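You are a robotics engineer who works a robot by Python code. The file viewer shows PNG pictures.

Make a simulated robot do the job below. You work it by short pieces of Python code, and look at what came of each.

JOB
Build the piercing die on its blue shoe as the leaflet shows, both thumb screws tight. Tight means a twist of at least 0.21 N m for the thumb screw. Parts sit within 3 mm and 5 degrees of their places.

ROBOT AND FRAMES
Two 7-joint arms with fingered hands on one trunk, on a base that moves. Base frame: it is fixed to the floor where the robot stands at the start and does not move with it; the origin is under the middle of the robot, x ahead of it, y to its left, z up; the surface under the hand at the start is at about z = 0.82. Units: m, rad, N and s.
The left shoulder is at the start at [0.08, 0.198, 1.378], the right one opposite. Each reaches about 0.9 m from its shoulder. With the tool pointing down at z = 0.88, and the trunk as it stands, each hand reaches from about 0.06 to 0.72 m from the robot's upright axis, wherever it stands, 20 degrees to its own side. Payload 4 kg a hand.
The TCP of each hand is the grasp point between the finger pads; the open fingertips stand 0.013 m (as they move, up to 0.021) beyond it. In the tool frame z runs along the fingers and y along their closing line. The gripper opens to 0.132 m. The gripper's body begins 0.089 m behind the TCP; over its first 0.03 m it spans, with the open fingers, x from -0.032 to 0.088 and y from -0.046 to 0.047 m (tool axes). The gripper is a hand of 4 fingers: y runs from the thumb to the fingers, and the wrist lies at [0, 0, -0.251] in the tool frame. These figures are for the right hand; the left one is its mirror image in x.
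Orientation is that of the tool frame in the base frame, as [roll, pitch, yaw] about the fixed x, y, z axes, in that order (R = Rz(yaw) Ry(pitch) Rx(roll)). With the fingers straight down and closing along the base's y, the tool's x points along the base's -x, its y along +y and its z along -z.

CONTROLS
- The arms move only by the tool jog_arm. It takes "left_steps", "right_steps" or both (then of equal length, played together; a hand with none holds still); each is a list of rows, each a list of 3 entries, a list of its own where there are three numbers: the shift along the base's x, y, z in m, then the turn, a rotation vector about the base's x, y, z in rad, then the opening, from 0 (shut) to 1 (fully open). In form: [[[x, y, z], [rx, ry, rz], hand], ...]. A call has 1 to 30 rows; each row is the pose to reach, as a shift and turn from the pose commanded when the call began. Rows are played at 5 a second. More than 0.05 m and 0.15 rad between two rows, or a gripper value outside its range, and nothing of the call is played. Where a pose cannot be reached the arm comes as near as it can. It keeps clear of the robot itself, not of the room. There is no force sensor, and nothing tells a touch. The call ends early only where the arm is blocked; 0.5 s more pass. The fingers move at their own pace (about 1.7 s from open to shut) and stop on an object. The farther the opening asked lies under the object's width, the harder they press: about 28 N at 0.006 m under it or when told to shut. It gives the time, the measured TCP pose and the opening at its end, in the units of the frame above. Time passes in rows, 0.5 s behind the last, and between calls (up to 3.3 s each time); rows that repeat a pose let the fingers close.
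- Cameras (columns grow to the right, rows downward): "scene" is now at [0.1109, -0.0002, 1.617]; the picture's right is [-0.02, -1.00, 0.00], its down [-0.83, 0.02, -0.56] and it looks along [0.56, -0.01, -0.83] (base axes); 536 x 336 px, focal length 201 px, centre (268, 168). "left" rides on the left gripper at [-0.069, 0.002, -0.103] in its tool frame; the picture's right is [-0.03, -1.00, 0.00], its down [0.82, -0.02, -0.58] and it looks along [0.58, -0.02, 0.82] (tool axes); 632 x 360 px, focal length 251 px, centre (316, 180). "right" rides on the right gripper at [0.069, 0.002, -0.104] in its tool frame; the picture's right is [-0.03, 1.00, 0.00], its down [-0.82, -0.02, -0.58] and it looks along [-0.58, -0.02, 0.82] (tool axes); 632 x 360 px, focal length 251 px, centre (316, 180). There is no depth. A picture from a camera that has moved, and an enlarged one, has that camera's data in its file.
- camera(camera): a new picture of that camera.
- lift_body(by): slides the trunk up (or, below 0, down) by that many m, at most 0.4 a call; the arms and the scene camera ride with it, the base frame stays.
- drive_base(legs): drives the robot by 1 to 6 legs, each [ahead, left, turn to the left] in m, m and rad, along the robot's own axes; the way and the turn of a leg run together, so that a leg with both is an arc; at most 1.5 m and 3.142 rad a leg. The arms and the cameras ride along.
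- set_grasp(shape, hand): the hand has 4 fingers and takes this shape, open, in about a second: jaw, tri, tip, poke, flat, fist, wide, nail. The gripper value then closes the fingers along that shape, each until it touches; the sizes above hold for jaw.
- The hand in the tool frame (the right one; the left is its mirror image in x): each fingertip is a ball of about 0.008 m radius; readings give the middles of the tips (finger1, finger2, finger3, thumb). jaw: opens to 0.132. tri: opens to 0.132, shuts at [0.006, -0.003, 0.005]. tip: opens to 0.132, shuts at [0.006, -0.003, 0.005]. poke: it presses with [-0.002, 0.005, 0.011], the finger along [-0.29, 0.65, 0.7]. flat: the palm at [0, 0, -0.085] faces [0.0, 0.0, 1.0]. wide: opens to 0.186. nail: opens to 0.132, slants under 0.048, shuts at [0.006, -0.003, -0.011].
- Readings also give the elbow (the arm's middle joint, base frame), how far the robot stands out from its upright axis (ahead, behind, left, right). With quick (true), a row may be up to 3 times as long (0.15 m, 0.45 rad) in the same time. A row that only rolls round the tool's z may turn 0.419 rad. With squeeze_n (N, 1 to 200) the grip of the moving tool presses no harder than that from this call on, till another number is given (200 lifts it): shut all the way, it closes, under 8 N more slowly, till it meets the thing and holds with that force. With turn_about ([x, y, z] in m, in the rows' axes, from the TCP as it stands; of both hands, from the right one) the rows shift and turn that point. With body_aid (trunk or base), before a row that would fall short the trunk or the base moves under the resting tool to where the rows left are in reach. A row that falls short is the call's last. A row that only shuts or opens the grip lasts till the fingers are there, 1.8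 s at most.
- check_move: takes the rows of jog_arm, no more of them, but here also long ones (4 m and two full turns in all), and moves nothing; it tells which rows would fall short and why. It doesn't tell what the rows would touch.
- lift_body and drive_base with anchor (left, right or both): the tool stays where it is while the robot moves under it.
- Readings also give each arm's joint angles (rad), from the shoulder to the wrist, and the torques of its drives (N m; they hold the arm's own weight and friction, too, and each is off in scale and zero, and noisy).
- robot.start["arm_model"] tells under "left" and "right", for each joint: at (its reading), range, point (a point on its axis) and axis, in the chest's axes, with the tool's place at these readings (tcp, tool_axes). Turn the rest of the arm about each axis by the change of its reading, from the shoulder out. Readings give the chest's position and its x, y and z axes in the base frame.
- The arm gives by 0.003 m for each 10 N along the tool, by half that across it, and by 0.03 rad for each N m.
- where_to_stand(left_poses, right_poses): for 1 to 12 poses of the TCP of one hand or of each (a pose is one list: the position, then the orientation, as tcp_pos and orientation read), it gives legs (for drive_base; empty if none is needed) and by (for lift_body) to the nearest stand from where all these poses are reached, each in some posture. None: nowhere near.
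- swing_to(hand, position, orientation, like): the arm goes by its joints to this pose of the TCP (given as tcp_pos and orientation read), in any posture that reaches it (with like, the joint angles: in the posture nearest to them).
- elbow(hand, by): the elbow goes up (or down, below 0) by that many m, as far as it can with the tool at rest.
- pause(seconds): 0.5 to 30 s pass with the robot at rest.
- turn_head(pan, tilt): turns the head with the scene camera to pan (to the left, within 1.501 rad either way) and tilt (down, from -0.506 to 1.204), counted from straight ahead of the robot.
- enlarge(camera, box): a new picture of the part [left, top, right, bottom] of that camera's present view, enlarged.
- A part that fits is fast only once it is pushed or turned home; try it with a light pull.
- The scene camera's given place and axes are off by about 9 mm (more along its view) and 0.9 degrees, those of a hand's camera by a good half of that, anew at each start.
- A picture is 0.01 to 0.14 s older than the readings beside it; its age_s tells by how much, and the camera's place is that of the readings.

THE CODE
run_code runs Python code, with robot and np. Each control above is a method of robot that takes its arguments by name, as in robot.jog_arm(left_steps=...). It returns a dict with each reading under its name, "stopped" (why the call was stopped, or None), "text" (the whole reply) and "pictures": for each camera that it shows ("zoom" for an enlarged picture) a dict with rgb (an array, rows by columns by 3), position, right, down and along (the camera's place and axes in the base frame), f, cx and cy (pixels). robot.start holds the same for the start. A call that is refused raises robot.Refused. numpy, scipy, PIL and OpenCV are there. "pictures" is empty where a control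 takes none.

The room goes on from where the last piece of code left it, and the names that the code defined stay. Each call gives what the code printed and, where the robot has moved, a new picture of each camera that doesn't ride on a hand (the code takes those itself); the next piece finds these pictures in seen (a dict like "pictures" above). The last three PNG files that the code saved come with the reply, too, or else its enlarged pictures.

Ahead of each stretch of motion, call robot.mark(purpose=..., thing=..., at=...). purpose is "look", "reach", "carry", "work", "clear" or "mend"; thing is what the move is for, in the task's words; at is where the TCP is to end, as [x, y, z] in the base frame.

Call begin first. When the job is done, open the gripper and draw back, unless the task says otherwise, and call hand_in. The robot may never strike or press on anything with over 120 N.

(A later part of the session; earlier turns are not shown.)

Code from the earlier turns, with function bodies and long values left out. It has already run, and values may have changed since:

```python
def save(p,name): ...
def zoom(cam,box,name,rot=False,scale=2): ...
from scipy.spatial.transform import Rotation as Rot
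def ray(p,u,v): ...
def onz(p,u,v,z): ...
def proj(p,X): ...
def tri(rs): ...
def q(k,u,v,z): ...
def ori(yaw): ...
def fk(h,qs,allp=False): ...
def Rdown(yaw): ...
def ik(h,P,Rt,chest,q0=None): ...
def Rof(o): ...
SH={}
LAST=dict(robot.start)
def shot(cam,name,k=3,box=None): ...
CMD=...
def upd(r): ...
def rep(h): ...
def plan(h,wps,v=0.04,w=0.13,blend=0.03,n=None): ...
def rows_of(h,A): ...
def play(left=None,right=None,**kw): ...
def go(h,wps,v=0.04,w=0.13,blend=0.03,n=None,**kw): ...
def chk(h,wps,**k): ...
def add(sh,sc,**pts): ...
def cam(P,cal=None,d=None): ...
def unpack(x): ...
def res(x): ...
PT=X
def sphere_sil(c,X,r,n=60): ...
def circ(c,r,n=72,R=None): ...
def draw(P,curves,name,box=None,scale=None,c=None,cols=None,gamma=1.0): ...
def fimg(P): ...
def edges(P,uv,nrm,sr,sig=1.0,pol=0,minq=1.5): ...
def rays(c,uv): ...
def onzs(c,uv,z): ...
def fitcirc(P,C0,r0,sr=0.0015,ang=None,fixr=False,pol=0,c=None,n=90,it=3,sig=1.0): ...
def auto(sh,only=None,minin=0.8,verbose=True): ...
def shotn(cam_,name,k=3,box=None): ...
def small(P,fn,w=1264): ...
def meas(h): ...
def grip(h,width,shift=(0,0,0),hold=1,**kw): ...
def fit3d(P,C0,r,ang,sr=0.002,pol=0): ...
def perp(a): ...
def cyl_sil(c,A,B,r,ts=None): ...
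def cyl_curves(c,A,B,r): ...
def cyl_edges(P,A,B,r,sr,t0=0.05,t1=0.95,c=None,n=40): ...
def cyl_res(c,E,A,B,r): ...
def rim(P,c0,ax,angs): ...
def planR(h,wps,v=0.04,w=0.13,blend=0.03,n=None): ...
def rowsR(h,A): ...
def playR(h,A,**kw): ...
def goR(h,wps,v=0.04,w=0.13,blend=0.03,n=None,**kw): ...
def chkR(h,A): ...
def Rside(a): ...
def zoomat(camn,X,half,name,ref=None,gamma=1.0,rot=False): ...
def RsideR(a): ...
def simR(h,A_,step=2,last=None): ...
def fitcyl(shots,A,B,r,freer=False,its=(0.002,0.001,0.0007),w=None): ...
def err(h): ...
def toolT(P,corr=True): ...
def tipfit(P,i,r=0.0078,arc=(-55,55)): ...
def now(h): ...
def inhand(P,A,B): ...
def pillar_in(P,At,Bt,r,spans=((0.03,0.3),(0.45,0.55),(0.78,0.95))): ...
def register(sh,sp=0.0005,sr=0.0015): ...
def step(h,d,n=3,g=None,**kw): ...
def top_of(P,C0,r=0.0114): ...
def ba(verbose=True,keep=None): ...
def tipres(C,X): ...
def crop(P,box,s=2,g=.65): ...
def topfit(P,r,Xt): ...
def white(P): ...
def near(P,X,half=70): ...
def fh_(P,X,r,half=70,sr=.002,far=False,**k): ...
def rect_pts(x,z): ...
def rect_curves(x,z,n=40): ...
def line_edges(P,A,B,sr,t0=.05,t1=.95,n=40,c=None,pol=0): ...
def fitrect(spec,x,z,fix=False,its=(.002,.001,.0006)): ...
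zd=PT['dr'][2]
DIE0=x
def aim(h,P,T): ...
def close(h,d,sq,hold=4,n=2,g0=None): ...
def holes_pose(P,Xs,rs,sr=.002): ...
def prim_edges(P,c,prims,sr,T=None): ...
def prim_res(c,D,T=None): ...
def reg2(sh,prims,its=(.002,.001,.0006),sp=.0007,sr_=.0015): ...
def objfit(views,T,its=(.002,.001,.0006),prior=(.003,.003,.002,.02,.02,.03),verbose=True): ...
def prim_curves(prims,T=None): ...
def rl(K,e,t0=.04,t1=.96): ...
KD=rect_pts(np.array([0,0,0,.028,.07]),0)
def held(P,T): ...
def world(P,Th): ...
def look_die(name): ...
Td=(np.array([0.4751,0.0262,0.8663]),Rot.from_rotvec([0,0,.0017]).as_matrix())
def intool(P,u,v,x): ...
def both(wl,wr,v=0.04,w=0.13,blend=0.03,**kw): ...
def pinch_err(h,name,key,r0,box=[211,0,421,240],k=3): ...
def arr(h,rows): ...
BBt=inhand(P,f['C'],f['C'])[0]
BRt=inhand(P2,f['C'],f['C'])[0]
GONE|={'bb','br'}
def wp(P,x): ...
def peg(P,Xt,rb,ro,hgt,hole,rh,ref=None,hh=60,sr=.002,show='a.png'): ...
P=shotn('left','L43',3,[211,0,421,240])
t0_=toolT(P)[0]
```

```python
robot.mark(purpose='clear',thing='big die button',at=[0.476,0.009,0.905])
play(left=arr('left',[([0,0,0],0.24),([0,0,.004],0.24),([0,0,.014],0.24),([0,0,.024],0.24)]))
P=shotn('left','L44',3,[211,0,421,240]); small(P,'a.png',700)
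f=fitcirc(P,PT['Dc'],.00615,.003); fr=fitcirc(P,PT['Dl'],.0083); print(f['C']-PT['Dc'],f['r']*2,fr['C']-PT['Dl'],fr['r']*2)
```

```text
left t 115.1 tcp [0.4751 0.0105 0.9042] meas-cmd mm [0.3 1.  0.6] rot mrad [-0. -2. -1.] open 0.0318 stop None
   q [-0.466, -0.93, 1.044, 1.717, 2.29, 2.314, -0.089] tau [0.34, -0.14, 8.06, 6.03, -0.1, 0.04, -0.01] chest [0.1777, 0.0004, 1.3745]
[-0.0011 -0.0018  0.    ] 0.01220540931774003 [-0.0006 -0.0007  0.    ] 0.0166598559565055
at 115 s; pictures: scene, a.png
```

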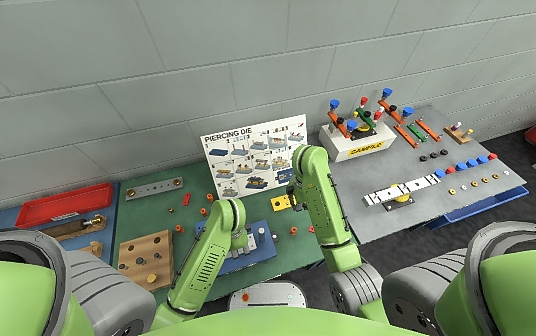

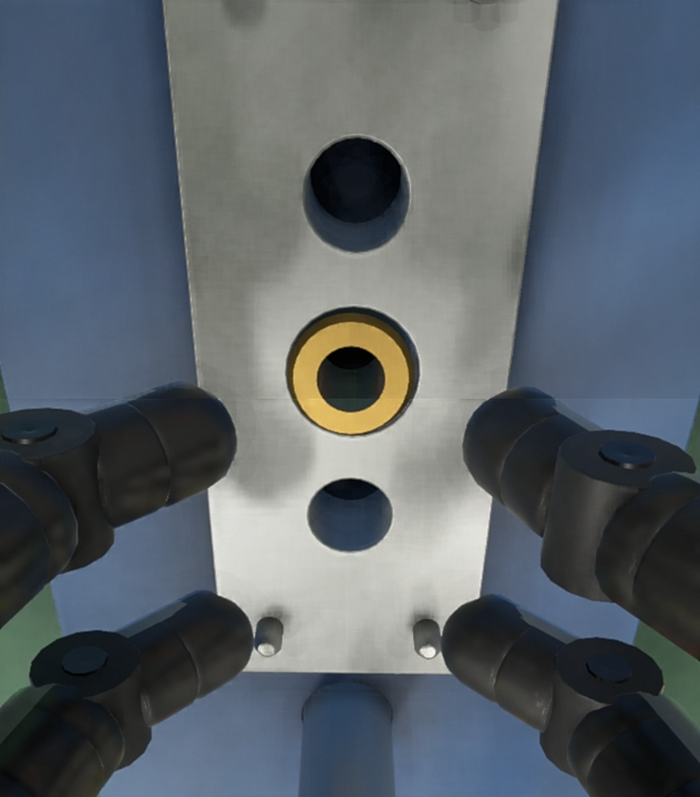

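```python
def stag(wl,wr,dl=0,dr=0,v=0.04,w=0.13,blend=0.03,check=True,**kw):
    A={}
    for h,wp_,dly in(('left',wl,dl),('right',wr,dr)):
        c=CMD[h]; a=plan(h,wp_,v,w,blend); A[h]=np.vstack([np.tile(np.r_[c['p'],c['yaw'],c['g']],(dly,1)),a]) if dly else a
    N=max(len(a) for a in A.values())
    for h in A: A[h]=np.vstack([A[h]]+[A[h][-1:]]*(N-len(A[h])))
    if check:
        idx=np.linspace(0,N-1,min(N,30)).round().astype(int)
        t=robot.check_move(**{h+'_steps':rows_of(h,A[h][idx]) for h in A})['text']; print(N,[l for l in t.split('\n') if 'fingertips' not in l])
        if 'short' in t: return None
    return play(**A,**kw)
robot.mark(purpose='carry',thing='small die button',at=[0.4752,0.0152,0.881])
p=CMD['left']['p']
r=stag([([p[0]+.005,p[1],0.935],None,None),([0.58,0.03,0.94],None,None),([0.67,0.16,0.935],None,0.21),([0.7128,0.237,0.91],None,None),([0.7128,0.237,0.864],None,None)],
       [([0.52,-0.14,1.0],None,None),([0.485,0.005,0.995],None,None),([0.476,0.0152,0.95],None,None),([0.476,0.0152,0.897],None,None)],0,5,v=0.035)
if r:
    P,dl,f=pinch_err('left','L45','bl',.0031)
    P2=shotn('right','R25',3,[211,0,421,240]); d=peg(P2,BRt,.0031,.0079,.021,PT['Dr'],.0083); small(P2,'b.png',600)
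```

```text
17 ['every row is in reach']
left t 119.5 tcp [0.7123 0.2365 0.8639] meas-cmd mm [-0.5 -0.5 -0.1] rot mrad [-0. -2. -1.] open 0.0282 stop None
   q [0.471, -0.246, 0.972, 0.962, 2.438, 2.075, -0.878] tau [-0.11, 8.67, 10.87, 6.06, -0.06, 0.03, 0.05] chest [0.1793, 0.0006, 1.3814]
right t 119.5 tcp [0.4765 0.0141 0.8975] meas-cmd mm [ 0.5 -1.1  0.5] rot mrad [-2.  2. -2.] open 0.0071 stop None
   q [-0.976, -0.401, 0.972, 1.265, 2.286, 2.32, -0.175] tau [-0.51, 7.07, 11.46, 7.8, -0.03, 0.21, -0.31] chest [0.1793, 0.0006, 1.3814]
left part [0.712  0.2548 0.8429] d 6.2 1.0 part-pinch mm [  1.3   0.3 -15.8]
top [ 0.4767 -0.0036  0.8973] d6.19 foot [ 0.4769 -0.004   0.8763] (0.81) | hole [ 0.4752 -0.0013  0.8663] (0.65) -> [-1.71  2.67 -9.97]
at 120 s; pictures: scene, a.png, b.png
```

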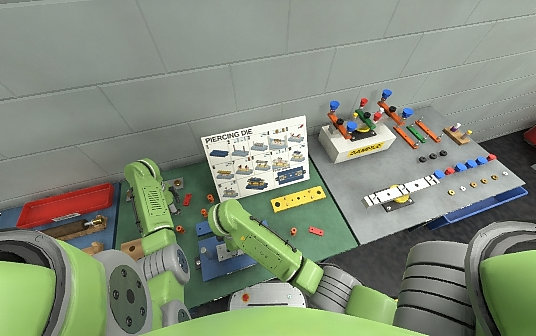

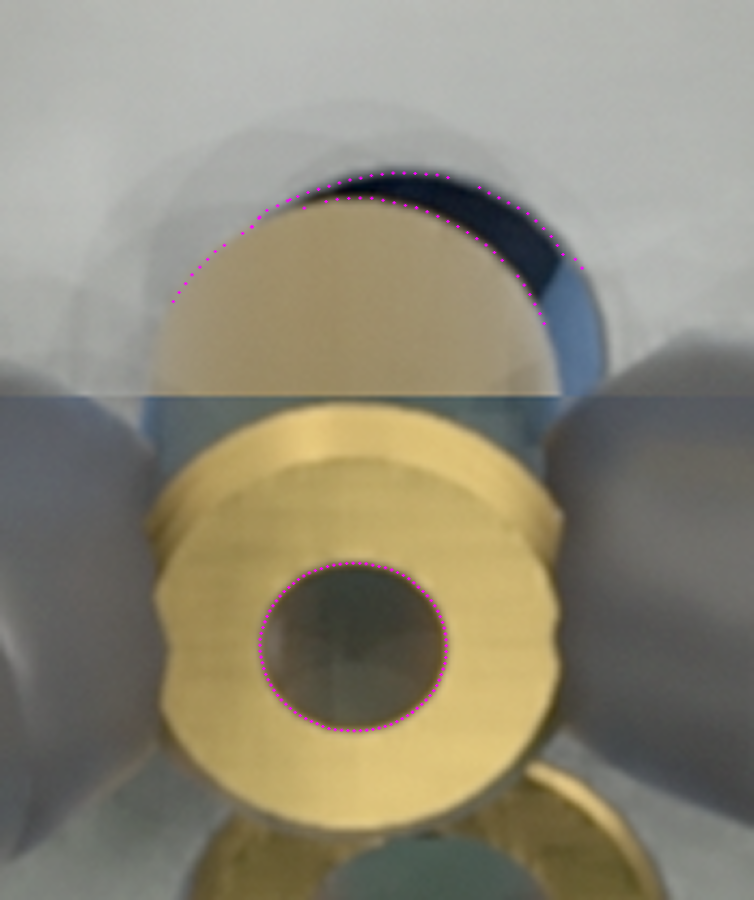

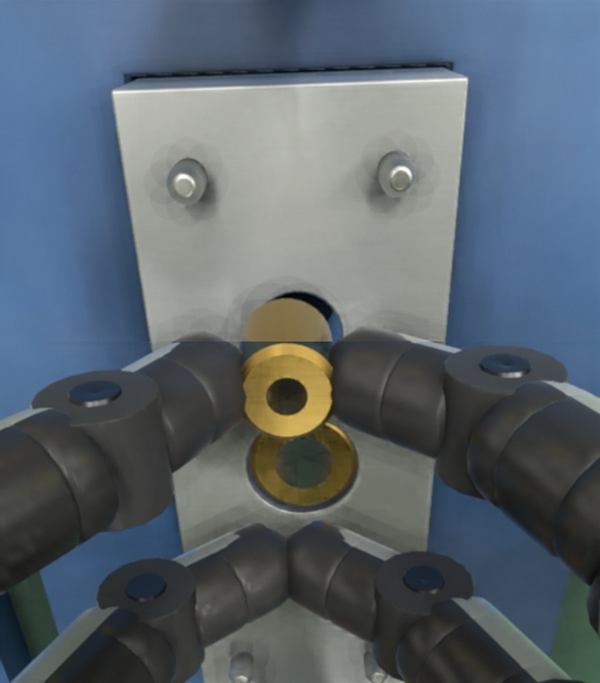

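```python
KW=np.array([Td[0]+Td[1]@k for k in KD])
DR_=[rl(KW,3),rl(KW,0,.02,.3),rl(KW,2,.7,.98),rl(KW,0,.55,.7),rl(KW,2,.3,.42)]
DL_=[rl(KW,1),rl(KW,0,.7,.98),rl(KW,2,.02,.3),rl(KW,0,.3,.42),rl(KW,2,.58,.7)]
reg2('R25',DR_,(.003,.0015,.0007)); d=peg(P2,BRt,.0031,.0079,.021,PT['Dr'],.0083,show=None)
play(left=arr('left',[([.0004,.0001,-.008],.2),([.0008,.0002,-.016],.19),([.0009,.0002,-.0208],.19)]),right=arr('right',[([-.0007,.0012,-.002],0),([-.0013,.0021,-.005],0),([-.0013,.0021,-.0068],0)]))
P,dl,f=pinch_err('left','L46','bl',.0031,[264,100,368,160],6)
P2=shotn('right','R26',3,[211,0,421,240]); reg2('R26',DR_,(.003,.0015,.0007)); d=peg(P2,BRt,.0031,.0079,.021,PT['Dr'],.0083,hh=0); print(PT['Dr']); small(P2,'b.png',600)
```

```text
reg2 R25 [-0.1  0.2  0.1  1.6  0.2 -0.4] 0 [(28, 0.0), (29, -0.0), (26, 0.1), (24, -0.1), (25, -0.1)]
top [ 0.4768 -0.0036  0.8972] d6.19 foot [ 0.4769 -0.004   0.8762] (0.79) | hole [ 0.4752 -0.0013  0.8663] (0.53) -> [-1.71  2.66 -9.94]
left t 120.6 tcp [0.714  0.2366 0.8438] meas-cmd mm [ 0.3 -0.6  0.6] rot mrad [-0. -1. -1.] open 0.0253 stop None
   q [0.475, -0.206, 0.906, 0.939, 2.477, 2.004, -0.841] tau [0.28, 8.91, 10.91, 6.05, 0.08, -0.15, 0.07] chest [0.1792, 0.0005, 1.3814]
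right t 120.6 tcp [0.4725 0.0164 0.8899] meas-cmd mm [-2.2 -0.9 -0.3] rot mrad [-2.  2. -0.] open 0.0071 stop None
   q [-0.988, -0.396, 0.946, 1.271, 2.302, 2.295, -0.145] tau [-1.07, 7.47, 11.63, 7.61, -0.06, 0.2, -0.37] chest [0.1792, 0.0005, 1.3814]
left part [0.7137 0.2554 0.8429] d 6.3 1.0 part-pinch mm [-1.4 -1.4  3.6]
reg2 R26 [ 0.3 -0.4  0.3  1.8  0.5 -0.5] 0 [(28, -0.0), (30, -0.0), (30, 0.0), (18, -0.2), (18, -0.1)]
top [ 0.4732 -0.0012  0.8901] d6.21 foot [ 0.4735 -0.0016  0.8691] (0.84)
[ 0.4751 -0.0028  0.8663]
at 121 s; pictures: scene, a.png, b.png
```

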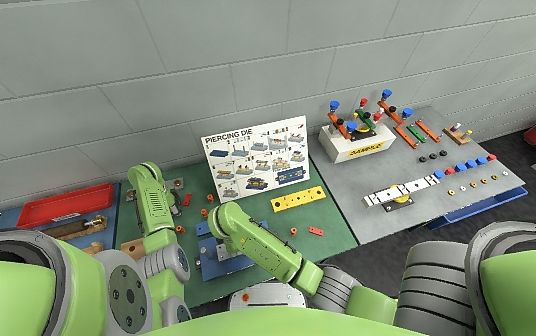

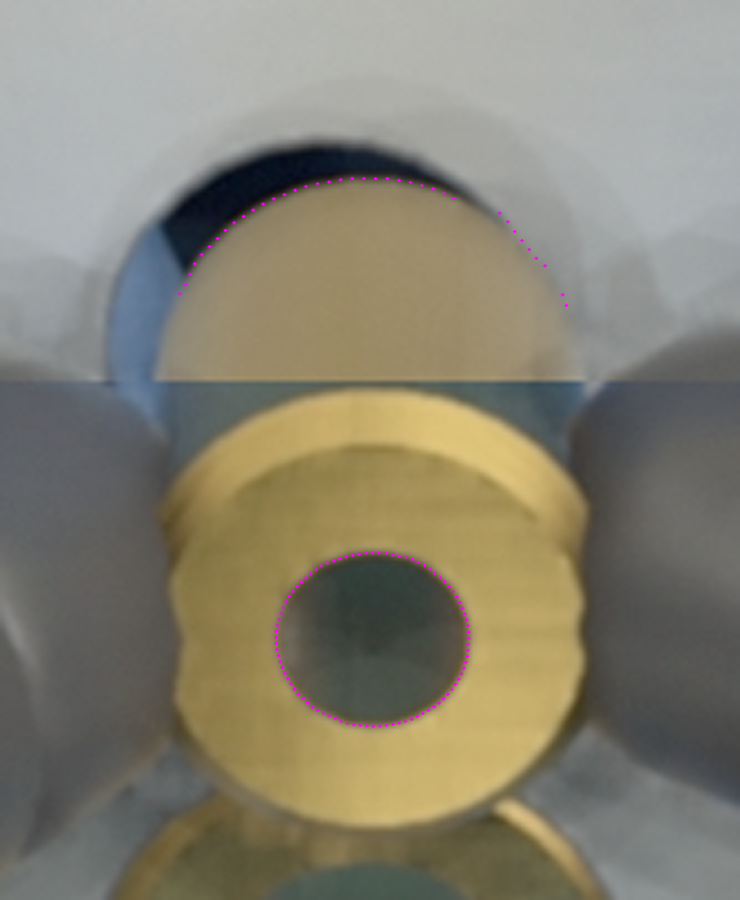

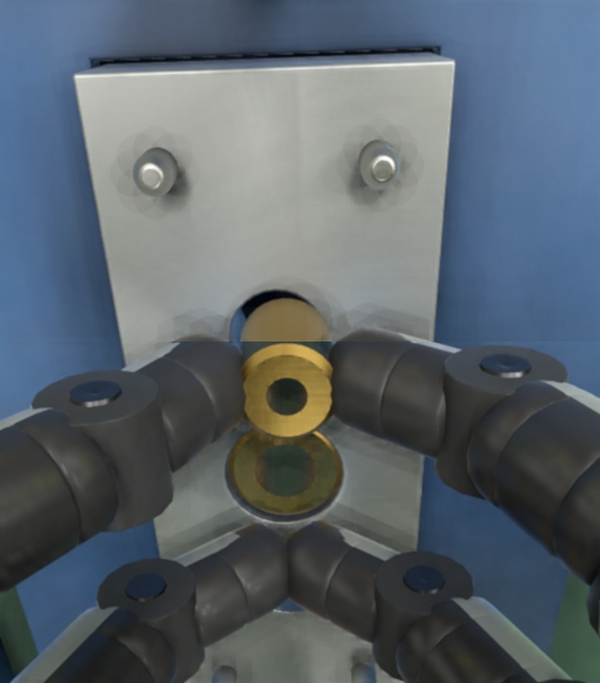

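```python
dL=[-.0008,-.0009,-.0012]
play(left=arr('left',[(dL,None)]+[(dL,.15),(dL,.1),(dL,.05)]+[(dL,0)]*3),right=arr('right',[([.0009,.0001,-.0005],0),([.0009,.0001,-.002],0),([.0008,.0001,-.004],0),([.0008,.0001,-.006],0),([.0008,.0001,-.008],0),([.0008,.0001,-.0095],0),([.0008,.0001,-.0095],0)]),squeeze_n=8)
print(LAST['left_fingertips'],LAST['right_fingertips'])
P,dl,f=pinch_err('left','L47','bl',.0031,[264,100,368,160],6); BLt=inhand(P,f['C'],f['C'])[0]
P2=shotn('right','R27',3,[211,0,421,240]); small(P2,'b.png',600); small(P,'a.png',600)
```

```text
left t 122.5 tcp [0.7143 0.2365 0.8421] meas-cmd mm [1.4 0.2 0.1] rot mrad [-0. -2. -1.] open 0.0088 stop None
   q [0.471, -0.211, 0.904, 0.942, 2.478, 2.0, -0.836] tau [0.29, 8.85, 10.74, 5.93, -0.06, 0.08, 0.01] chest [0.1797, 0.0005, 1.3814]
right t 122.5 tcp [0.4735 0.0161 0.8817] meas-cmd mm [-2.  -1.3  1. ] rot mrad [-2. -1. -0.] open 0.0073 stop None
   q [-0.99, -0.386, 0.918, 1.271, 2.323, 2.262, -0.124] tau [-1.38, 6.07, 10.76, 7.85, 0.33, 0.65, -0.3] chest [0.1797, 0.0005, 1.3814]
[[-0.0173, 0.0146, 0.0048], [0.0178, 0.0074, 0.0047], [0.0184, -0.0062, 0.0052], [-0.0181, -0.0147, 0.0055]] [[0.0183, 0.0131, 0.0052], [-0.0179, 0.0042, 0.0052], [-0.018, -0.0072, 0.0045], [0.0185, -0.0134, 0.0047]]
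left part [0.7138 0.254  0.8429] d 6.3 1.0 part-pinch mm [0.1 0.8 5.9]
at 122 s; pictures: scene, b.png, a.png
```

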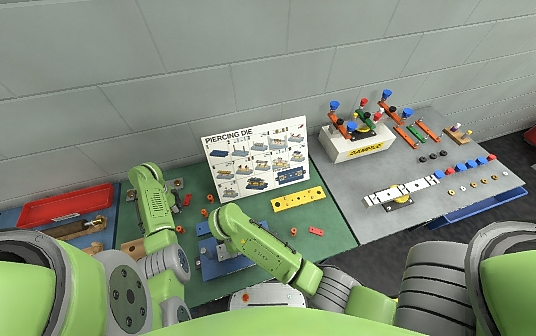

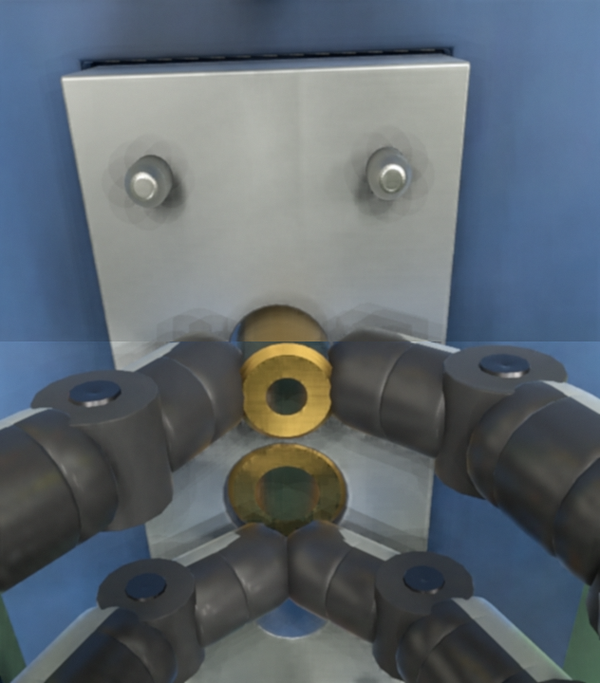

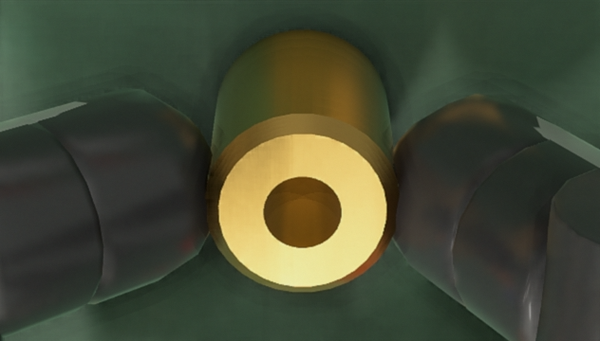

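```python
robot.mark(purpose='clear',thing='small die button',at=[0.476,0.016,0.915])
play(left=arr('left',[([0,0,0],0)]*4+[([0,0,.003],0),([0,0,.010],0),([0,0,.02],0)]),right=arr('right',[([0,0,0],.1),([0,0,0],.2),([0,0,0],.2),([0,0,.002],.2),([0,0,.010],.22),([0,0,.022],.26),([0,0,.034],.3)]))
print(LAST['left_fingertips'],LAST['right_fingertips'])
P=shotn('left','L48',6,[264,100,368,160]); small(P,'a.png',600); GONE.add('bl')
P2=shotn('right','R28',3,[211,0,421,240]); small(P2,'b.png',700)
for n,r_ in(('Dr',.0031),('Dc',.00615),('Dl',.0083)):
    f=fitcirc(P2,PT[n],r_,.003); print(n,f['C']-PT[n],f['r']*2,f['inl'])
```

```text
left t 125.2 tcp [0.7128 0.2346 0.8636] meas-cmd mm [-0.1 -1.7  1.6] rot mrad [-0. -2. -1.] open 0.0085 stop None
   q [0.468, -0.237, 0.963, 0.96, 2.438, 2.075, -0.874] tau [0.53, 9.53, 10.98, 5.57, -0.06, 0.03, 0.0] chest [0.179, 0.0005, 1.3814]
right t 125.2 tcp [0.4733 0.0163 0.916 ] meas-cmd mm [-2.2 -1.1  1.3] rot mrad [-2.  2. -2.] open 0.0399 stop None
   q [-0.99, -0.422, 1.03, 1.269, 2.234, 2.395, -0.213] tau [-1.04, 6.93, 11.47, 6.44, -0.13, 0.2, -0.4] chest [0.179, 0.0005, 1.3814]
[[-0.0176, 0.0126, 0.0039], [0.0184, 0.0066, 0.0052], [0.0179, -0.0059, 0.0055], [-0.0181, -0.0137, 0.0042]] [[0.0176, 0.0271, 0.0051], [-0.0173, 0.0271, 0.0045], [-0.0175, -0.0272, 0.0055], [0.0189, -0.0282, 0.0042]]
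Dr [-0.0014 -0.002   0.    ] 0.0063809677218699635 0.2222222222222222
Dc [0.0001 0.0025 0.    ] 0.012227319632479779 0.9777777777777777
Dl [0.0005 0.0034 0.    ] 0.01659141388461279 0.7555555555555555
at 125 s; pictures: scene, a.png, b.png
```

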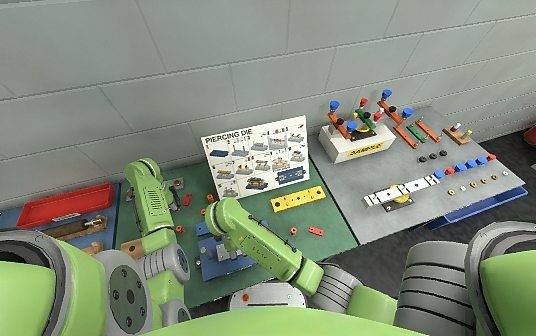

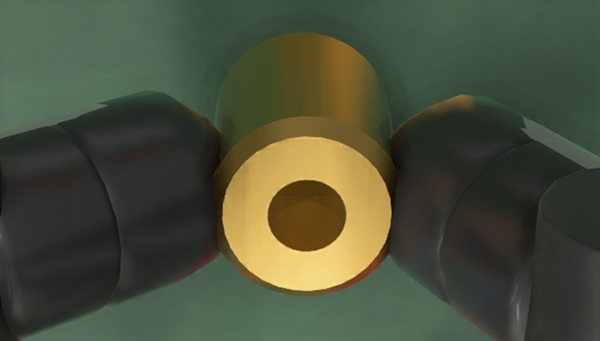

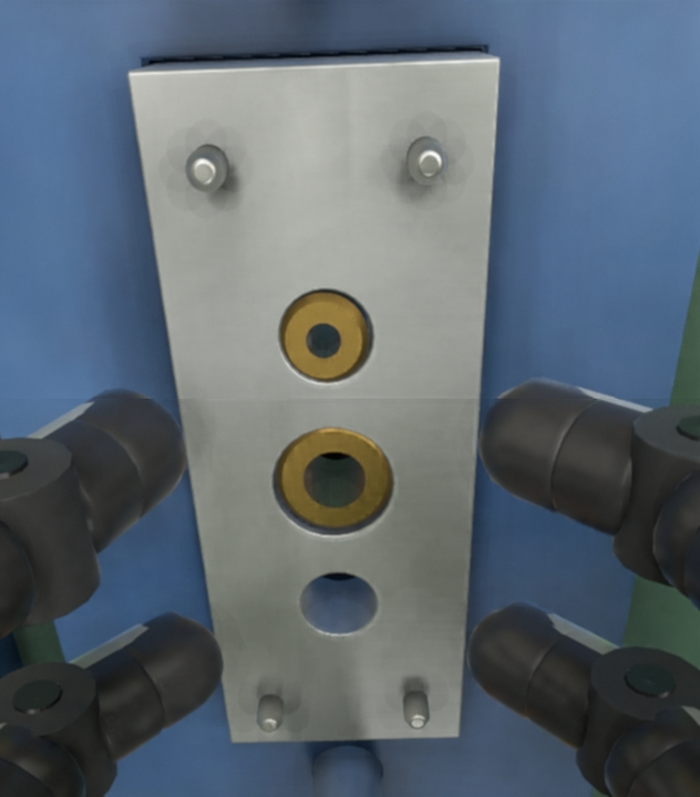

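```python
zr=PT['rr1'][2]; cr=(PT['rr1']+PT['rr2'])/2; v=PT['rr2']-PT['rr1']; print(cr,np.linalg.norm(v),np.degrees(np.arctan2(v[1],v[0])))
RR,e=fitrect([(SH[s],k,.1,.9) for s in['R1','R0','R18'] for k in range(4)],[cr[0],cr[1],np.arctan2(v[1],v[0]),.027,.009],zr); print(RR,e)
cl=(PT['rl1']+PT['rl2'])/2; v=PT['rl1']-PT['rl2']; print(cl,np.linalg.norm(v),np.degrees(np.arctan2(v[1],v[0])))
RL,e=fitrect([(SH[s],k,.1,.9) for s in['L11','L27'] for k in range(4)],[cl[0],cl[1],np.arctan2(v[1],v[0]),.027,.009],zr); print(RL,e)
# pins from the picture of the held die plate
Pq=SH['L28']; c=cam(Pq)
for uv,uv2 in [((555,76),None),((730,77),None),((581,473),None),((684,474),None)]:
    print([ (onz(c,uv[0]*1.5,uv[1]*1.5,zd+h)-[DIE0[0],DIE0[1],zd]) for h in(.008,.009)])
draw(Pq,[],'a.png',[780,50,1180,180],gamma=.8); draw(Pq,[],'b.png',[820,640,1100,740],gamma=.8)
robot.mark(purpose='carry',thing='small die button',at=[0.475,0.037,0.881])
p=CMD['right']['p']; pl=CMD['left']['p']; yr=1.5*np.pi+RR[2]; Tr=np.array([*RR[:2],0])-0.0182*np.array([np.cos(yr),np.sin(yr),0])
r=stag([([pl[0],pl[1],0.915],None,None),([0.66,0.14,0.93],None,None),([0.57,0.04,0.93],None,None),([0.4755,0.037,0.922],None,None),([0.4755,0.037,0.897],None,None)],
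       [([p[0]+.003,p[1],0.995],None,None),([0.49,-0.14,0.995],None,0.45),(Tr+[0.005,0.02,0.92],yr,0.54),(Tr+[0,0,0.862],None,None)],4,0,v=0.035)
```

```text
[ 0.4472 -0.2887  0.8307] 0.033981057071911874 52.694155518114414
[ 0.4465 -0.2881  0.9206  0.028   0.01  ] [(0, 40, -0.01), (1, 40, -0.01), (2, 12, 0.07), (0, 6, -0.17), (1, 40, -0.01), (2, 7, -0.13), (0, 31, 0.04), (1, 13, 0.08), (2, 37, -0.0)]
[0.7484 0.1904 0.8307] 0.033952292171227194 -20.56882437015659
[ 0.7484  0.1904 -0.3599  0.028   0.011 ] [(0, 40, 0.01), (1, 35, -0.13), (2, 40, 0.02), (3, 40, 0.04), (0, 40, -0.0), (1, 40, 0.06), (2, 40, -0.01), (3, 40, -0.06)]
[array([-0.0165,  0.057 ,  0.008 ]), array([-0.0164,  0.0571,  0.009 ])]
[array([0.0173, 0.0571, 0.008 ]), array([0.0171, 0.0572, 0.009 ])]
[array([-0.0172, -0.0554,  0.008 ]), array([-0.017 , -0.0543,  0.009 ])]
[array([ 0.0161, -0.0554,  0.008 ]), array([ 0.016 , -0.0543,  0.009 ])]
17 ['every row is in reach']
left t 129.8 tcp [0.4746 0.0363 0.8947] meas-cmd mm [-0.9 -0.7 -2.3] rot mrad [ 2. -2. -1.] open 0.0084 stop None
   q [-0.372, -0.956, 0.984, 1.772, 2.328, 2.255, -0.143] tau [-0.16, 0.13, 7.25, 5.7, -0.03, -0.11, 0.06] chest [0.1761, -0.0001, 1.3767]
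right t 129.8 tcp [ 0.4321 -0.2765  0.8617] meas-cmd mm [ 0.1  0.5 -0.3] rot mrad [ 1. -2. -5.] open 0.0699 stop None
   q [-0.028, -0.934, 1.161, 1.436, 2.459, 2.042, -1.871] tau [-0.53, 1.94, 9.45, 7.57, 0.02, 0.13, -0.31] chest [0.1761, -0.0001, 1.3767]
at 130 s; pictures: scene, a.png, b.png
```

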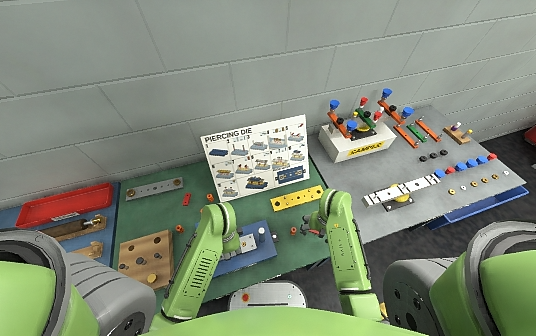

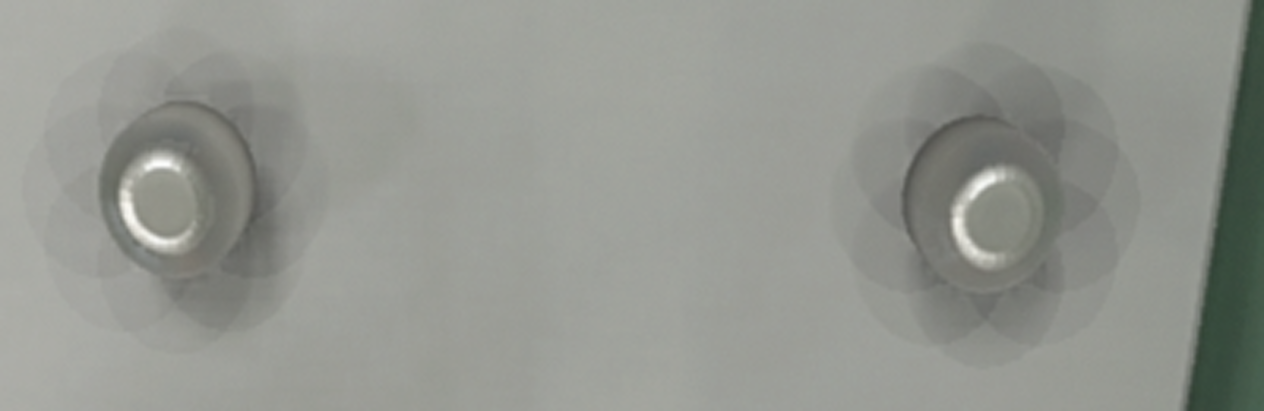

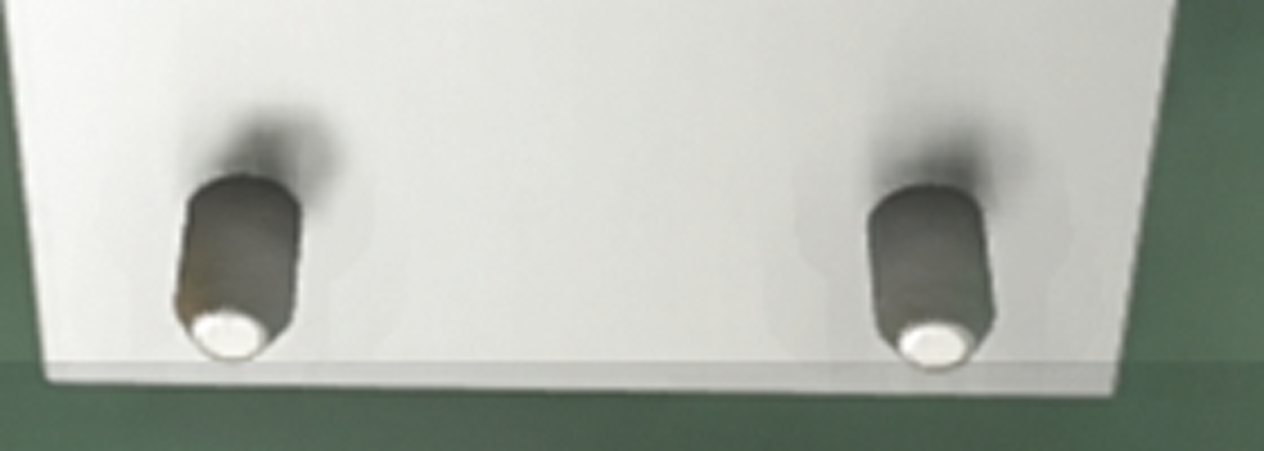

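```python
P=shotn('left','L49',3,[211,0,421,240]); d=peg(P,BLt,.0031,.0079,.021,PT['Dl'],.0083,hh=45)
KR=rect_pts(np.array([0,0,0,.028,.011]),0); RAILP=[rl(KR,1,.2,.8),rl(KR,3,.2,.8),rl(KR,0,.1,.9),rl(KR,2,.1,.9),('c',[.017,0,0],.0033),('c',[-.017,0,0],.0033)]
P2=shotn('right','R29',3,[211,0,421,240]); Trl=objfit([(P2,RAILP)],(np.array([.4472,-.2887,zr]),Rot.from_rotvec([0,0,RR[2]]).as_matrix()),its=(.003,.0015,.0007),prior=(.003,.003,.001,.002,.002,.03))
print(held(P2,Trl)[0],Rot.from_matrix(held(P2,Trl)[1]).as_euler('xyz')); draw(P2,prim_curves(RAILP,Trl),'b.png',gamma=.8)
```

```text
top [0.4749 0.0537 0.8951] d6.23 foot [0.4746 0.0538 0.8741] (0.95) | hole [0.4741 0.0546 0.8663] (0.87) -> [-0.48  0.79 -7.83]
obj [ 0.4457 -0.2869  0.8312] rot mrad [ -4.1  -4.6 918.1] [(28, 0.4), (25, 0.3), (28, -0.2), (30, -0.0), (37, -0.3), (36, -0.3)]
[0.0177 0.0006 0.0322] [ 3.138  -0.0007 -1.573 ]
at 130 s; pictures: a.png, b.png
```

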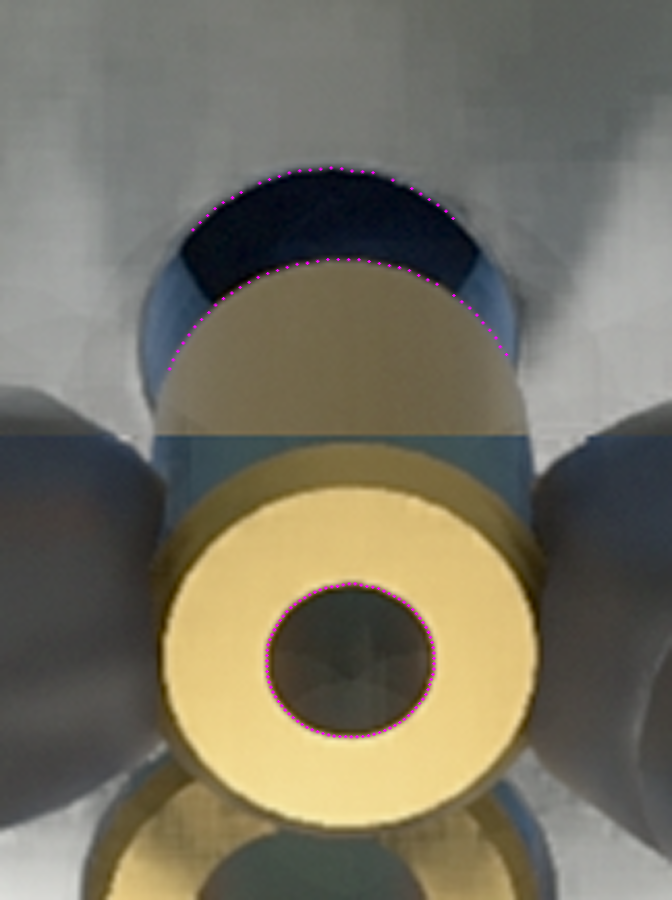

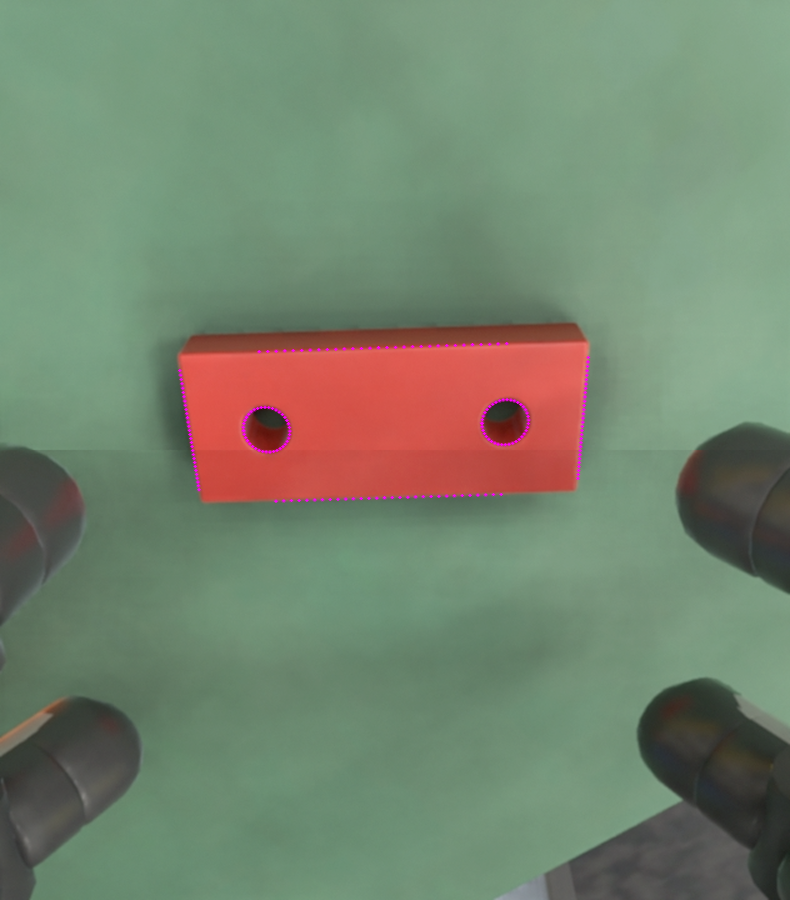

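```python
play(left=arr('left',[([-.0002,.0005,-.003],0),([-.0002,.0006,-.006],0),([-.0002,.0006,-.009],0),([-.0002,.0006,-.012],0),([-.0002,.0006,-.014],0)]),right=arr('right',[([0,0,-.005],None),([0,0,-.013],.52),([0,0,-.021],.5),([0,0,-.026],.5),([0,0,-.0285],.5)]))
P=shotn('left','L50',3,[211,0,421,240]); small(P,'a.png',500)
P2=shotn('right','R30',3,[211,0,421,240]); Trl=objfit([(P2,RAILP)],Trl,its=(.003,.0015,.0007),prior=(.003,.003,.002,.002,.002,.03))
print(held(P2,Trl)[0],LAST['right_fingertips']); draw(P2,prim_curves(RAILP,Trl),'b.png',gamma=.8)
```

```text
left t 131.1 tcp [0.4748 0.0375 0.8834] meas-cmd mm [-0.5 -0.1  0.4] rot mrad [ 2. -2. -1.] open 0.0084 stop None
   q [-0.363, -0.937, 0.944, 1.763, 2.356, 2.21, -0.122] tau [0.35, 0.0, 7.33, 6.02, -0.2, -0.33, 0.05] chest [0.1758, -0.0001, 1.3767]
right t 131.1 tcp [ 0.4316 -0.2767  0.835 ] meas-cmd mm [-0.4  0.3  1.5] rot mrad [ 1. -2. -5.] open 0.0657 stop None
   q [-0.028, -0.888, 1.087, 1.405, 2.506, 1.955, -1.824] tau [-0.84, 1.77, 8.95, 7.51, 0.06, 0.04, -0.31] chest [0.1758, -0.0001, 1.3767]
obj [ 0.4454 -0.2878  0.8307] rot mrad [ -8.1 -10.  917.9] [(25, 0.4), (30, 0.3), (27, -0.1), (29, 0.1), (36, -0.6), (34, -0.6)]
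[0.0188 0.0001 0.0058] [[0.0179, 0.0403, 0.0049], [-0.0174, 0.0412, 0.0045], [-0.0177, -0.0409, 0.0049], [0.0194, -0.0409, 0.0041]]
at 131 s; pictures: scene, a.png, b.png
```

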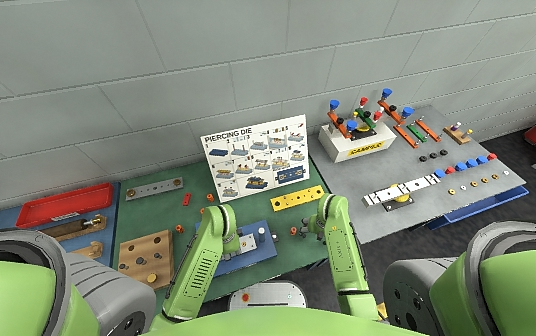

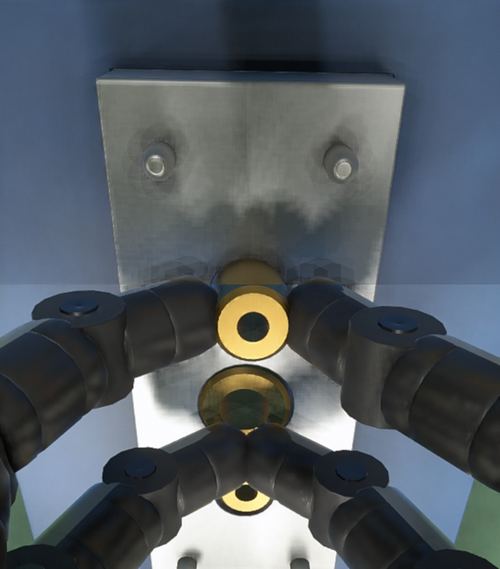

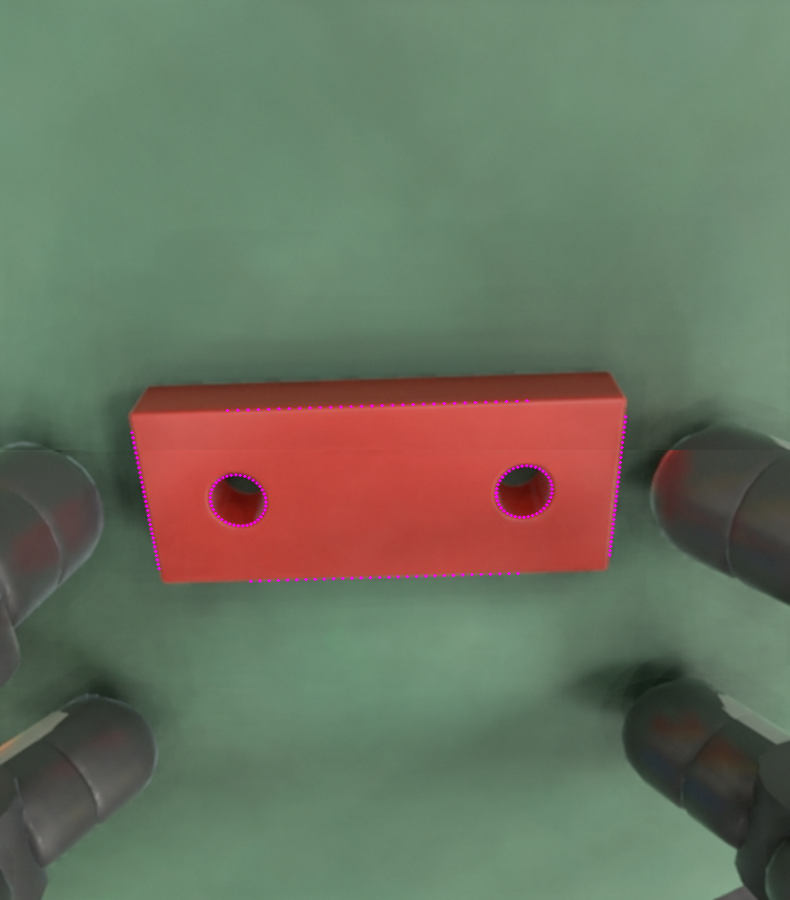

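```python
robot.mark(purpose='reach',thing='right guide rail',at=[0.432,-0.277,0.832])
dR=[.0003,-.0003,-.0026]
play(left=arr('left',[([0,0,-.001],.08),([0,0,-.001],.2),([0,0,-.001],.2),([0,0,.002],.2),([0,0,.010],.24),([0,0,.022],.3),([0,0,.036],.36),([.002,0,.046],.42),([.004,0,.05],.45)]),right=arr('right',[(dR,None)]+[(dR,0)]*8),squeeze_n=8)
print(LAST['right_fingertips'])
P=shotn('left','L51',3,[211,0,421,240]); small(P,'a.png',600)
P2=shotn('right','R31',3,[211,0,421,240]); Trl=objfit([(P2,RAILP[:2]+RAILP[4:])],Trl,its=(.003,.0015,.0007),prior=(.003,.003,.002,.002,.002,.03))
print(held(P2,Trl)[0]); draw(P2,prim_curves(RAILP,Trl),'b.png',gamma=.8)
```

```text
left t 134.0 tcp [0.4815 0.0381 0.9334] meas-cmd mm [2.2 0.5 0.4] rot mrad [-0. -2. -1.] open 0.0583 stop None
   q [-0.351, -1.023, 1.127, 1.78, 2.225, 2.407, -0.269] tau [-0.13, 0.29, 7.58, 5.57, -0.02, -0.09, 0.04] chest [0.1757, 0.0003, 1.3767]
right t 134.0 tcp [ 0.4323 -0.2787  0.8353] meas-cmd mm [ 0.  -1.4  4.4] rot mrad [-5. -2. -5.] open 0.0384 stop None
   q [-0.028, -0.887, 1.084, 1.405, 2.503, 1.948, -1.819] tau [-0.56, 0.76, 7.44, 5.6, 0.2, 0.15, -0.39] chest [0.1757, 0.0003, 1.3767]
[[0.0179, 0.0364, 0.0044], [-0.0185, 0.0111, 0.0048], [-0.0182, -0.0108, 0.0052], [0.0188, -0.0347, 0.0052]]
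obj [ 0.4449 -0.2893  0.8292] rot mrad [-11.1 -11.4 910.9] [(28, 0.3), (29, 0.3), (33, -0.8), (35, -0.8)]
[0.0181 0.0003 0.0048]
at 134 s; pictures: scene, a.png, b.png
```

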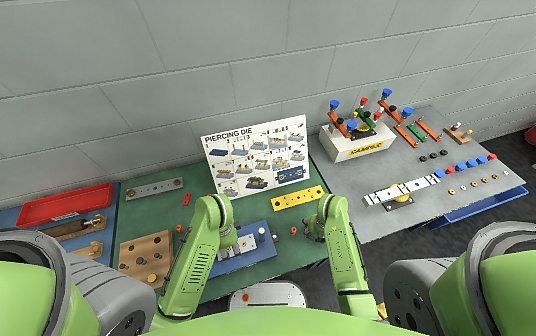

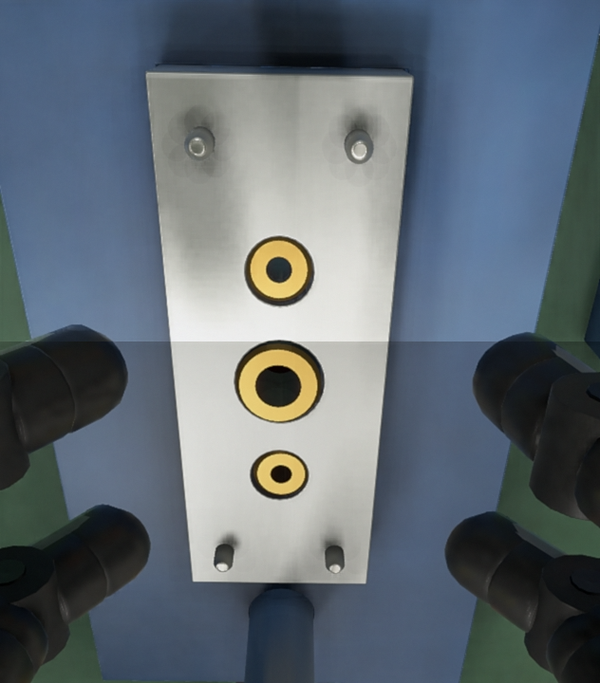

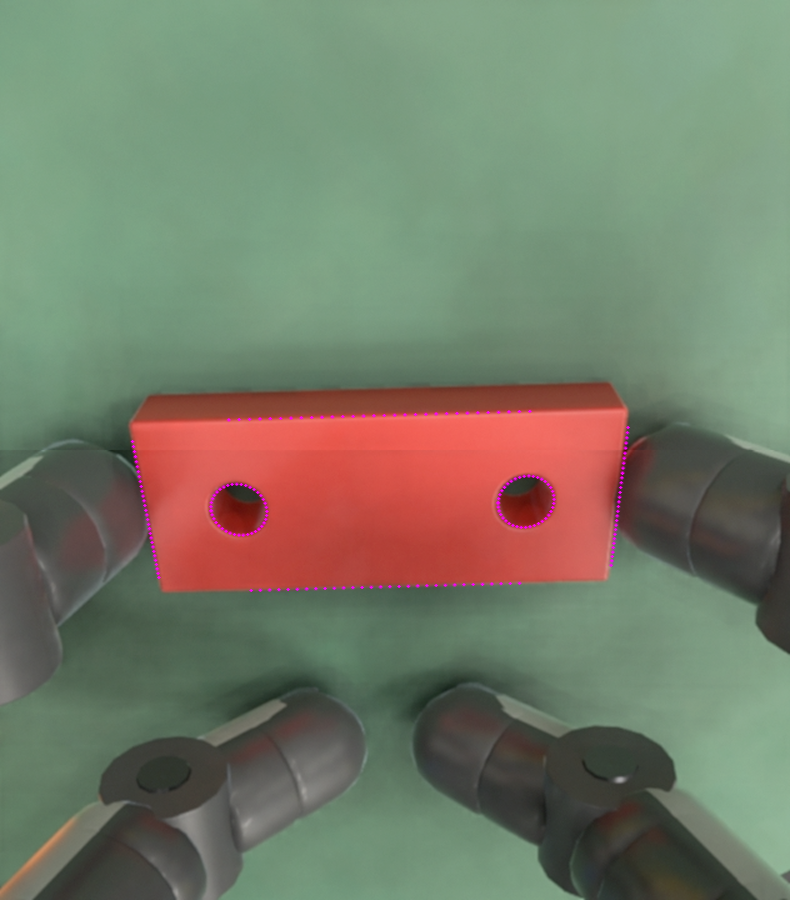

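```python
robot.mark(purpose='reach',thing='left guide rail',at=[0.742,0.1734,0.835])
yl=-np.pi/2+RL[2]; Tl=np.array([*RL[:2],0])+0.0182*np.array([np.cos(yl),np.sin(yl),0])
r=stag([([0.58,0.045,0.94],None,None),([0.67,0.14,0.93],yl+0.1,0.52),(Tl+[0,0,0.905],yl,0.53),(Tl+[0,0,0.86],None,None)],[(CMD['right']['p']+[0,0,.001],None,None)],v=0.04)
print(LAST['right_fingertips'])
P=shotn('left','L52',3,[211,0,421,240]); Tll=objfit([(P,RAILP)],(np.array([*RL[:2],zr]),Rot.from_rotvec([0,0,RL[2]]).as_matrix()),its=(.003,.0015,.0007),prior=(.003,.003,.001,.002,.002,.03)); print(held(P,Tll)[0],Rot.from_matrix(held(P,Tll)[1]).as_euler('xyz'))
P2=shotn('right','R32',3,[211,0,421,240]); Trl=objfit([(P2,RAILP[:2]+RAILP[4:])],Trl,its=(.003,.0015,.0007),prior=(.003,.003,.002,.05,.05,.03))
Thr=held(P2,Trl); print(Thr[0]); draw(P2,prim_curves(RAILP,Trl),'b.png',gamma=.8)
```

```text
11 ['every row is in reach']
left t 137.4 tcp [0.7417 0.1753 0.8606] meas-cmd mm [-0.3  1.9  0.6] rot mrad [-2.  0. -4.] open 0.069 stop None
   q [0.319, -0.14, 0.937, 0.869, 2.454, 2.053, -1.079] tau [-0.17, 10.17, 11.27, 6.13, -0.02, 0.02, 0.05] chest [0.1779, 0.0003, 1.3753]
right t 137.4 tcp [ 0.4333 -0.2776  0.8336] meas-cmd mm [ 1.  -0.3  1.7] rot mrad [-5. -4. -3.] open 0.0346 stop None
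   q [-0.028, -0.887, 1.082, 1.405, 2.506, 1.946, -1.819] tau [-1.26, 1.06, 8.09, 6.35, 0.24, 0.41, -0.29] chest [0.1779, 0.0003, 1.3753]
[[0.0185, 0.0335, 0.0051], [-0.0182, 0.0063, 0.0045], [-0.0186, -0.0057, 0.0036], [0.0187, -0.0328, 0.0049]]
obj [0.7478 0.1888 0.8301] rot mrad [  15.     1.6 -362.4] [(30, 0.3), (28, 0.5), (27, 0.0), (30, -0.1), (35, -0.7), (32, -0.7)]
[-0.0172 -0.0017  0.0302] [-3.1233 -0.0036 -1.5735]
obj [ 0.4479 -0.29    0.8298] rot mrad [-25.2 -30.9 905.5] [(28, 0.1), (28, 0.0), (35, -0.6), (36, -0.4)]
[0.0184 0.0003 0.0036]
at 137 s; pictures: scene, b.png
```

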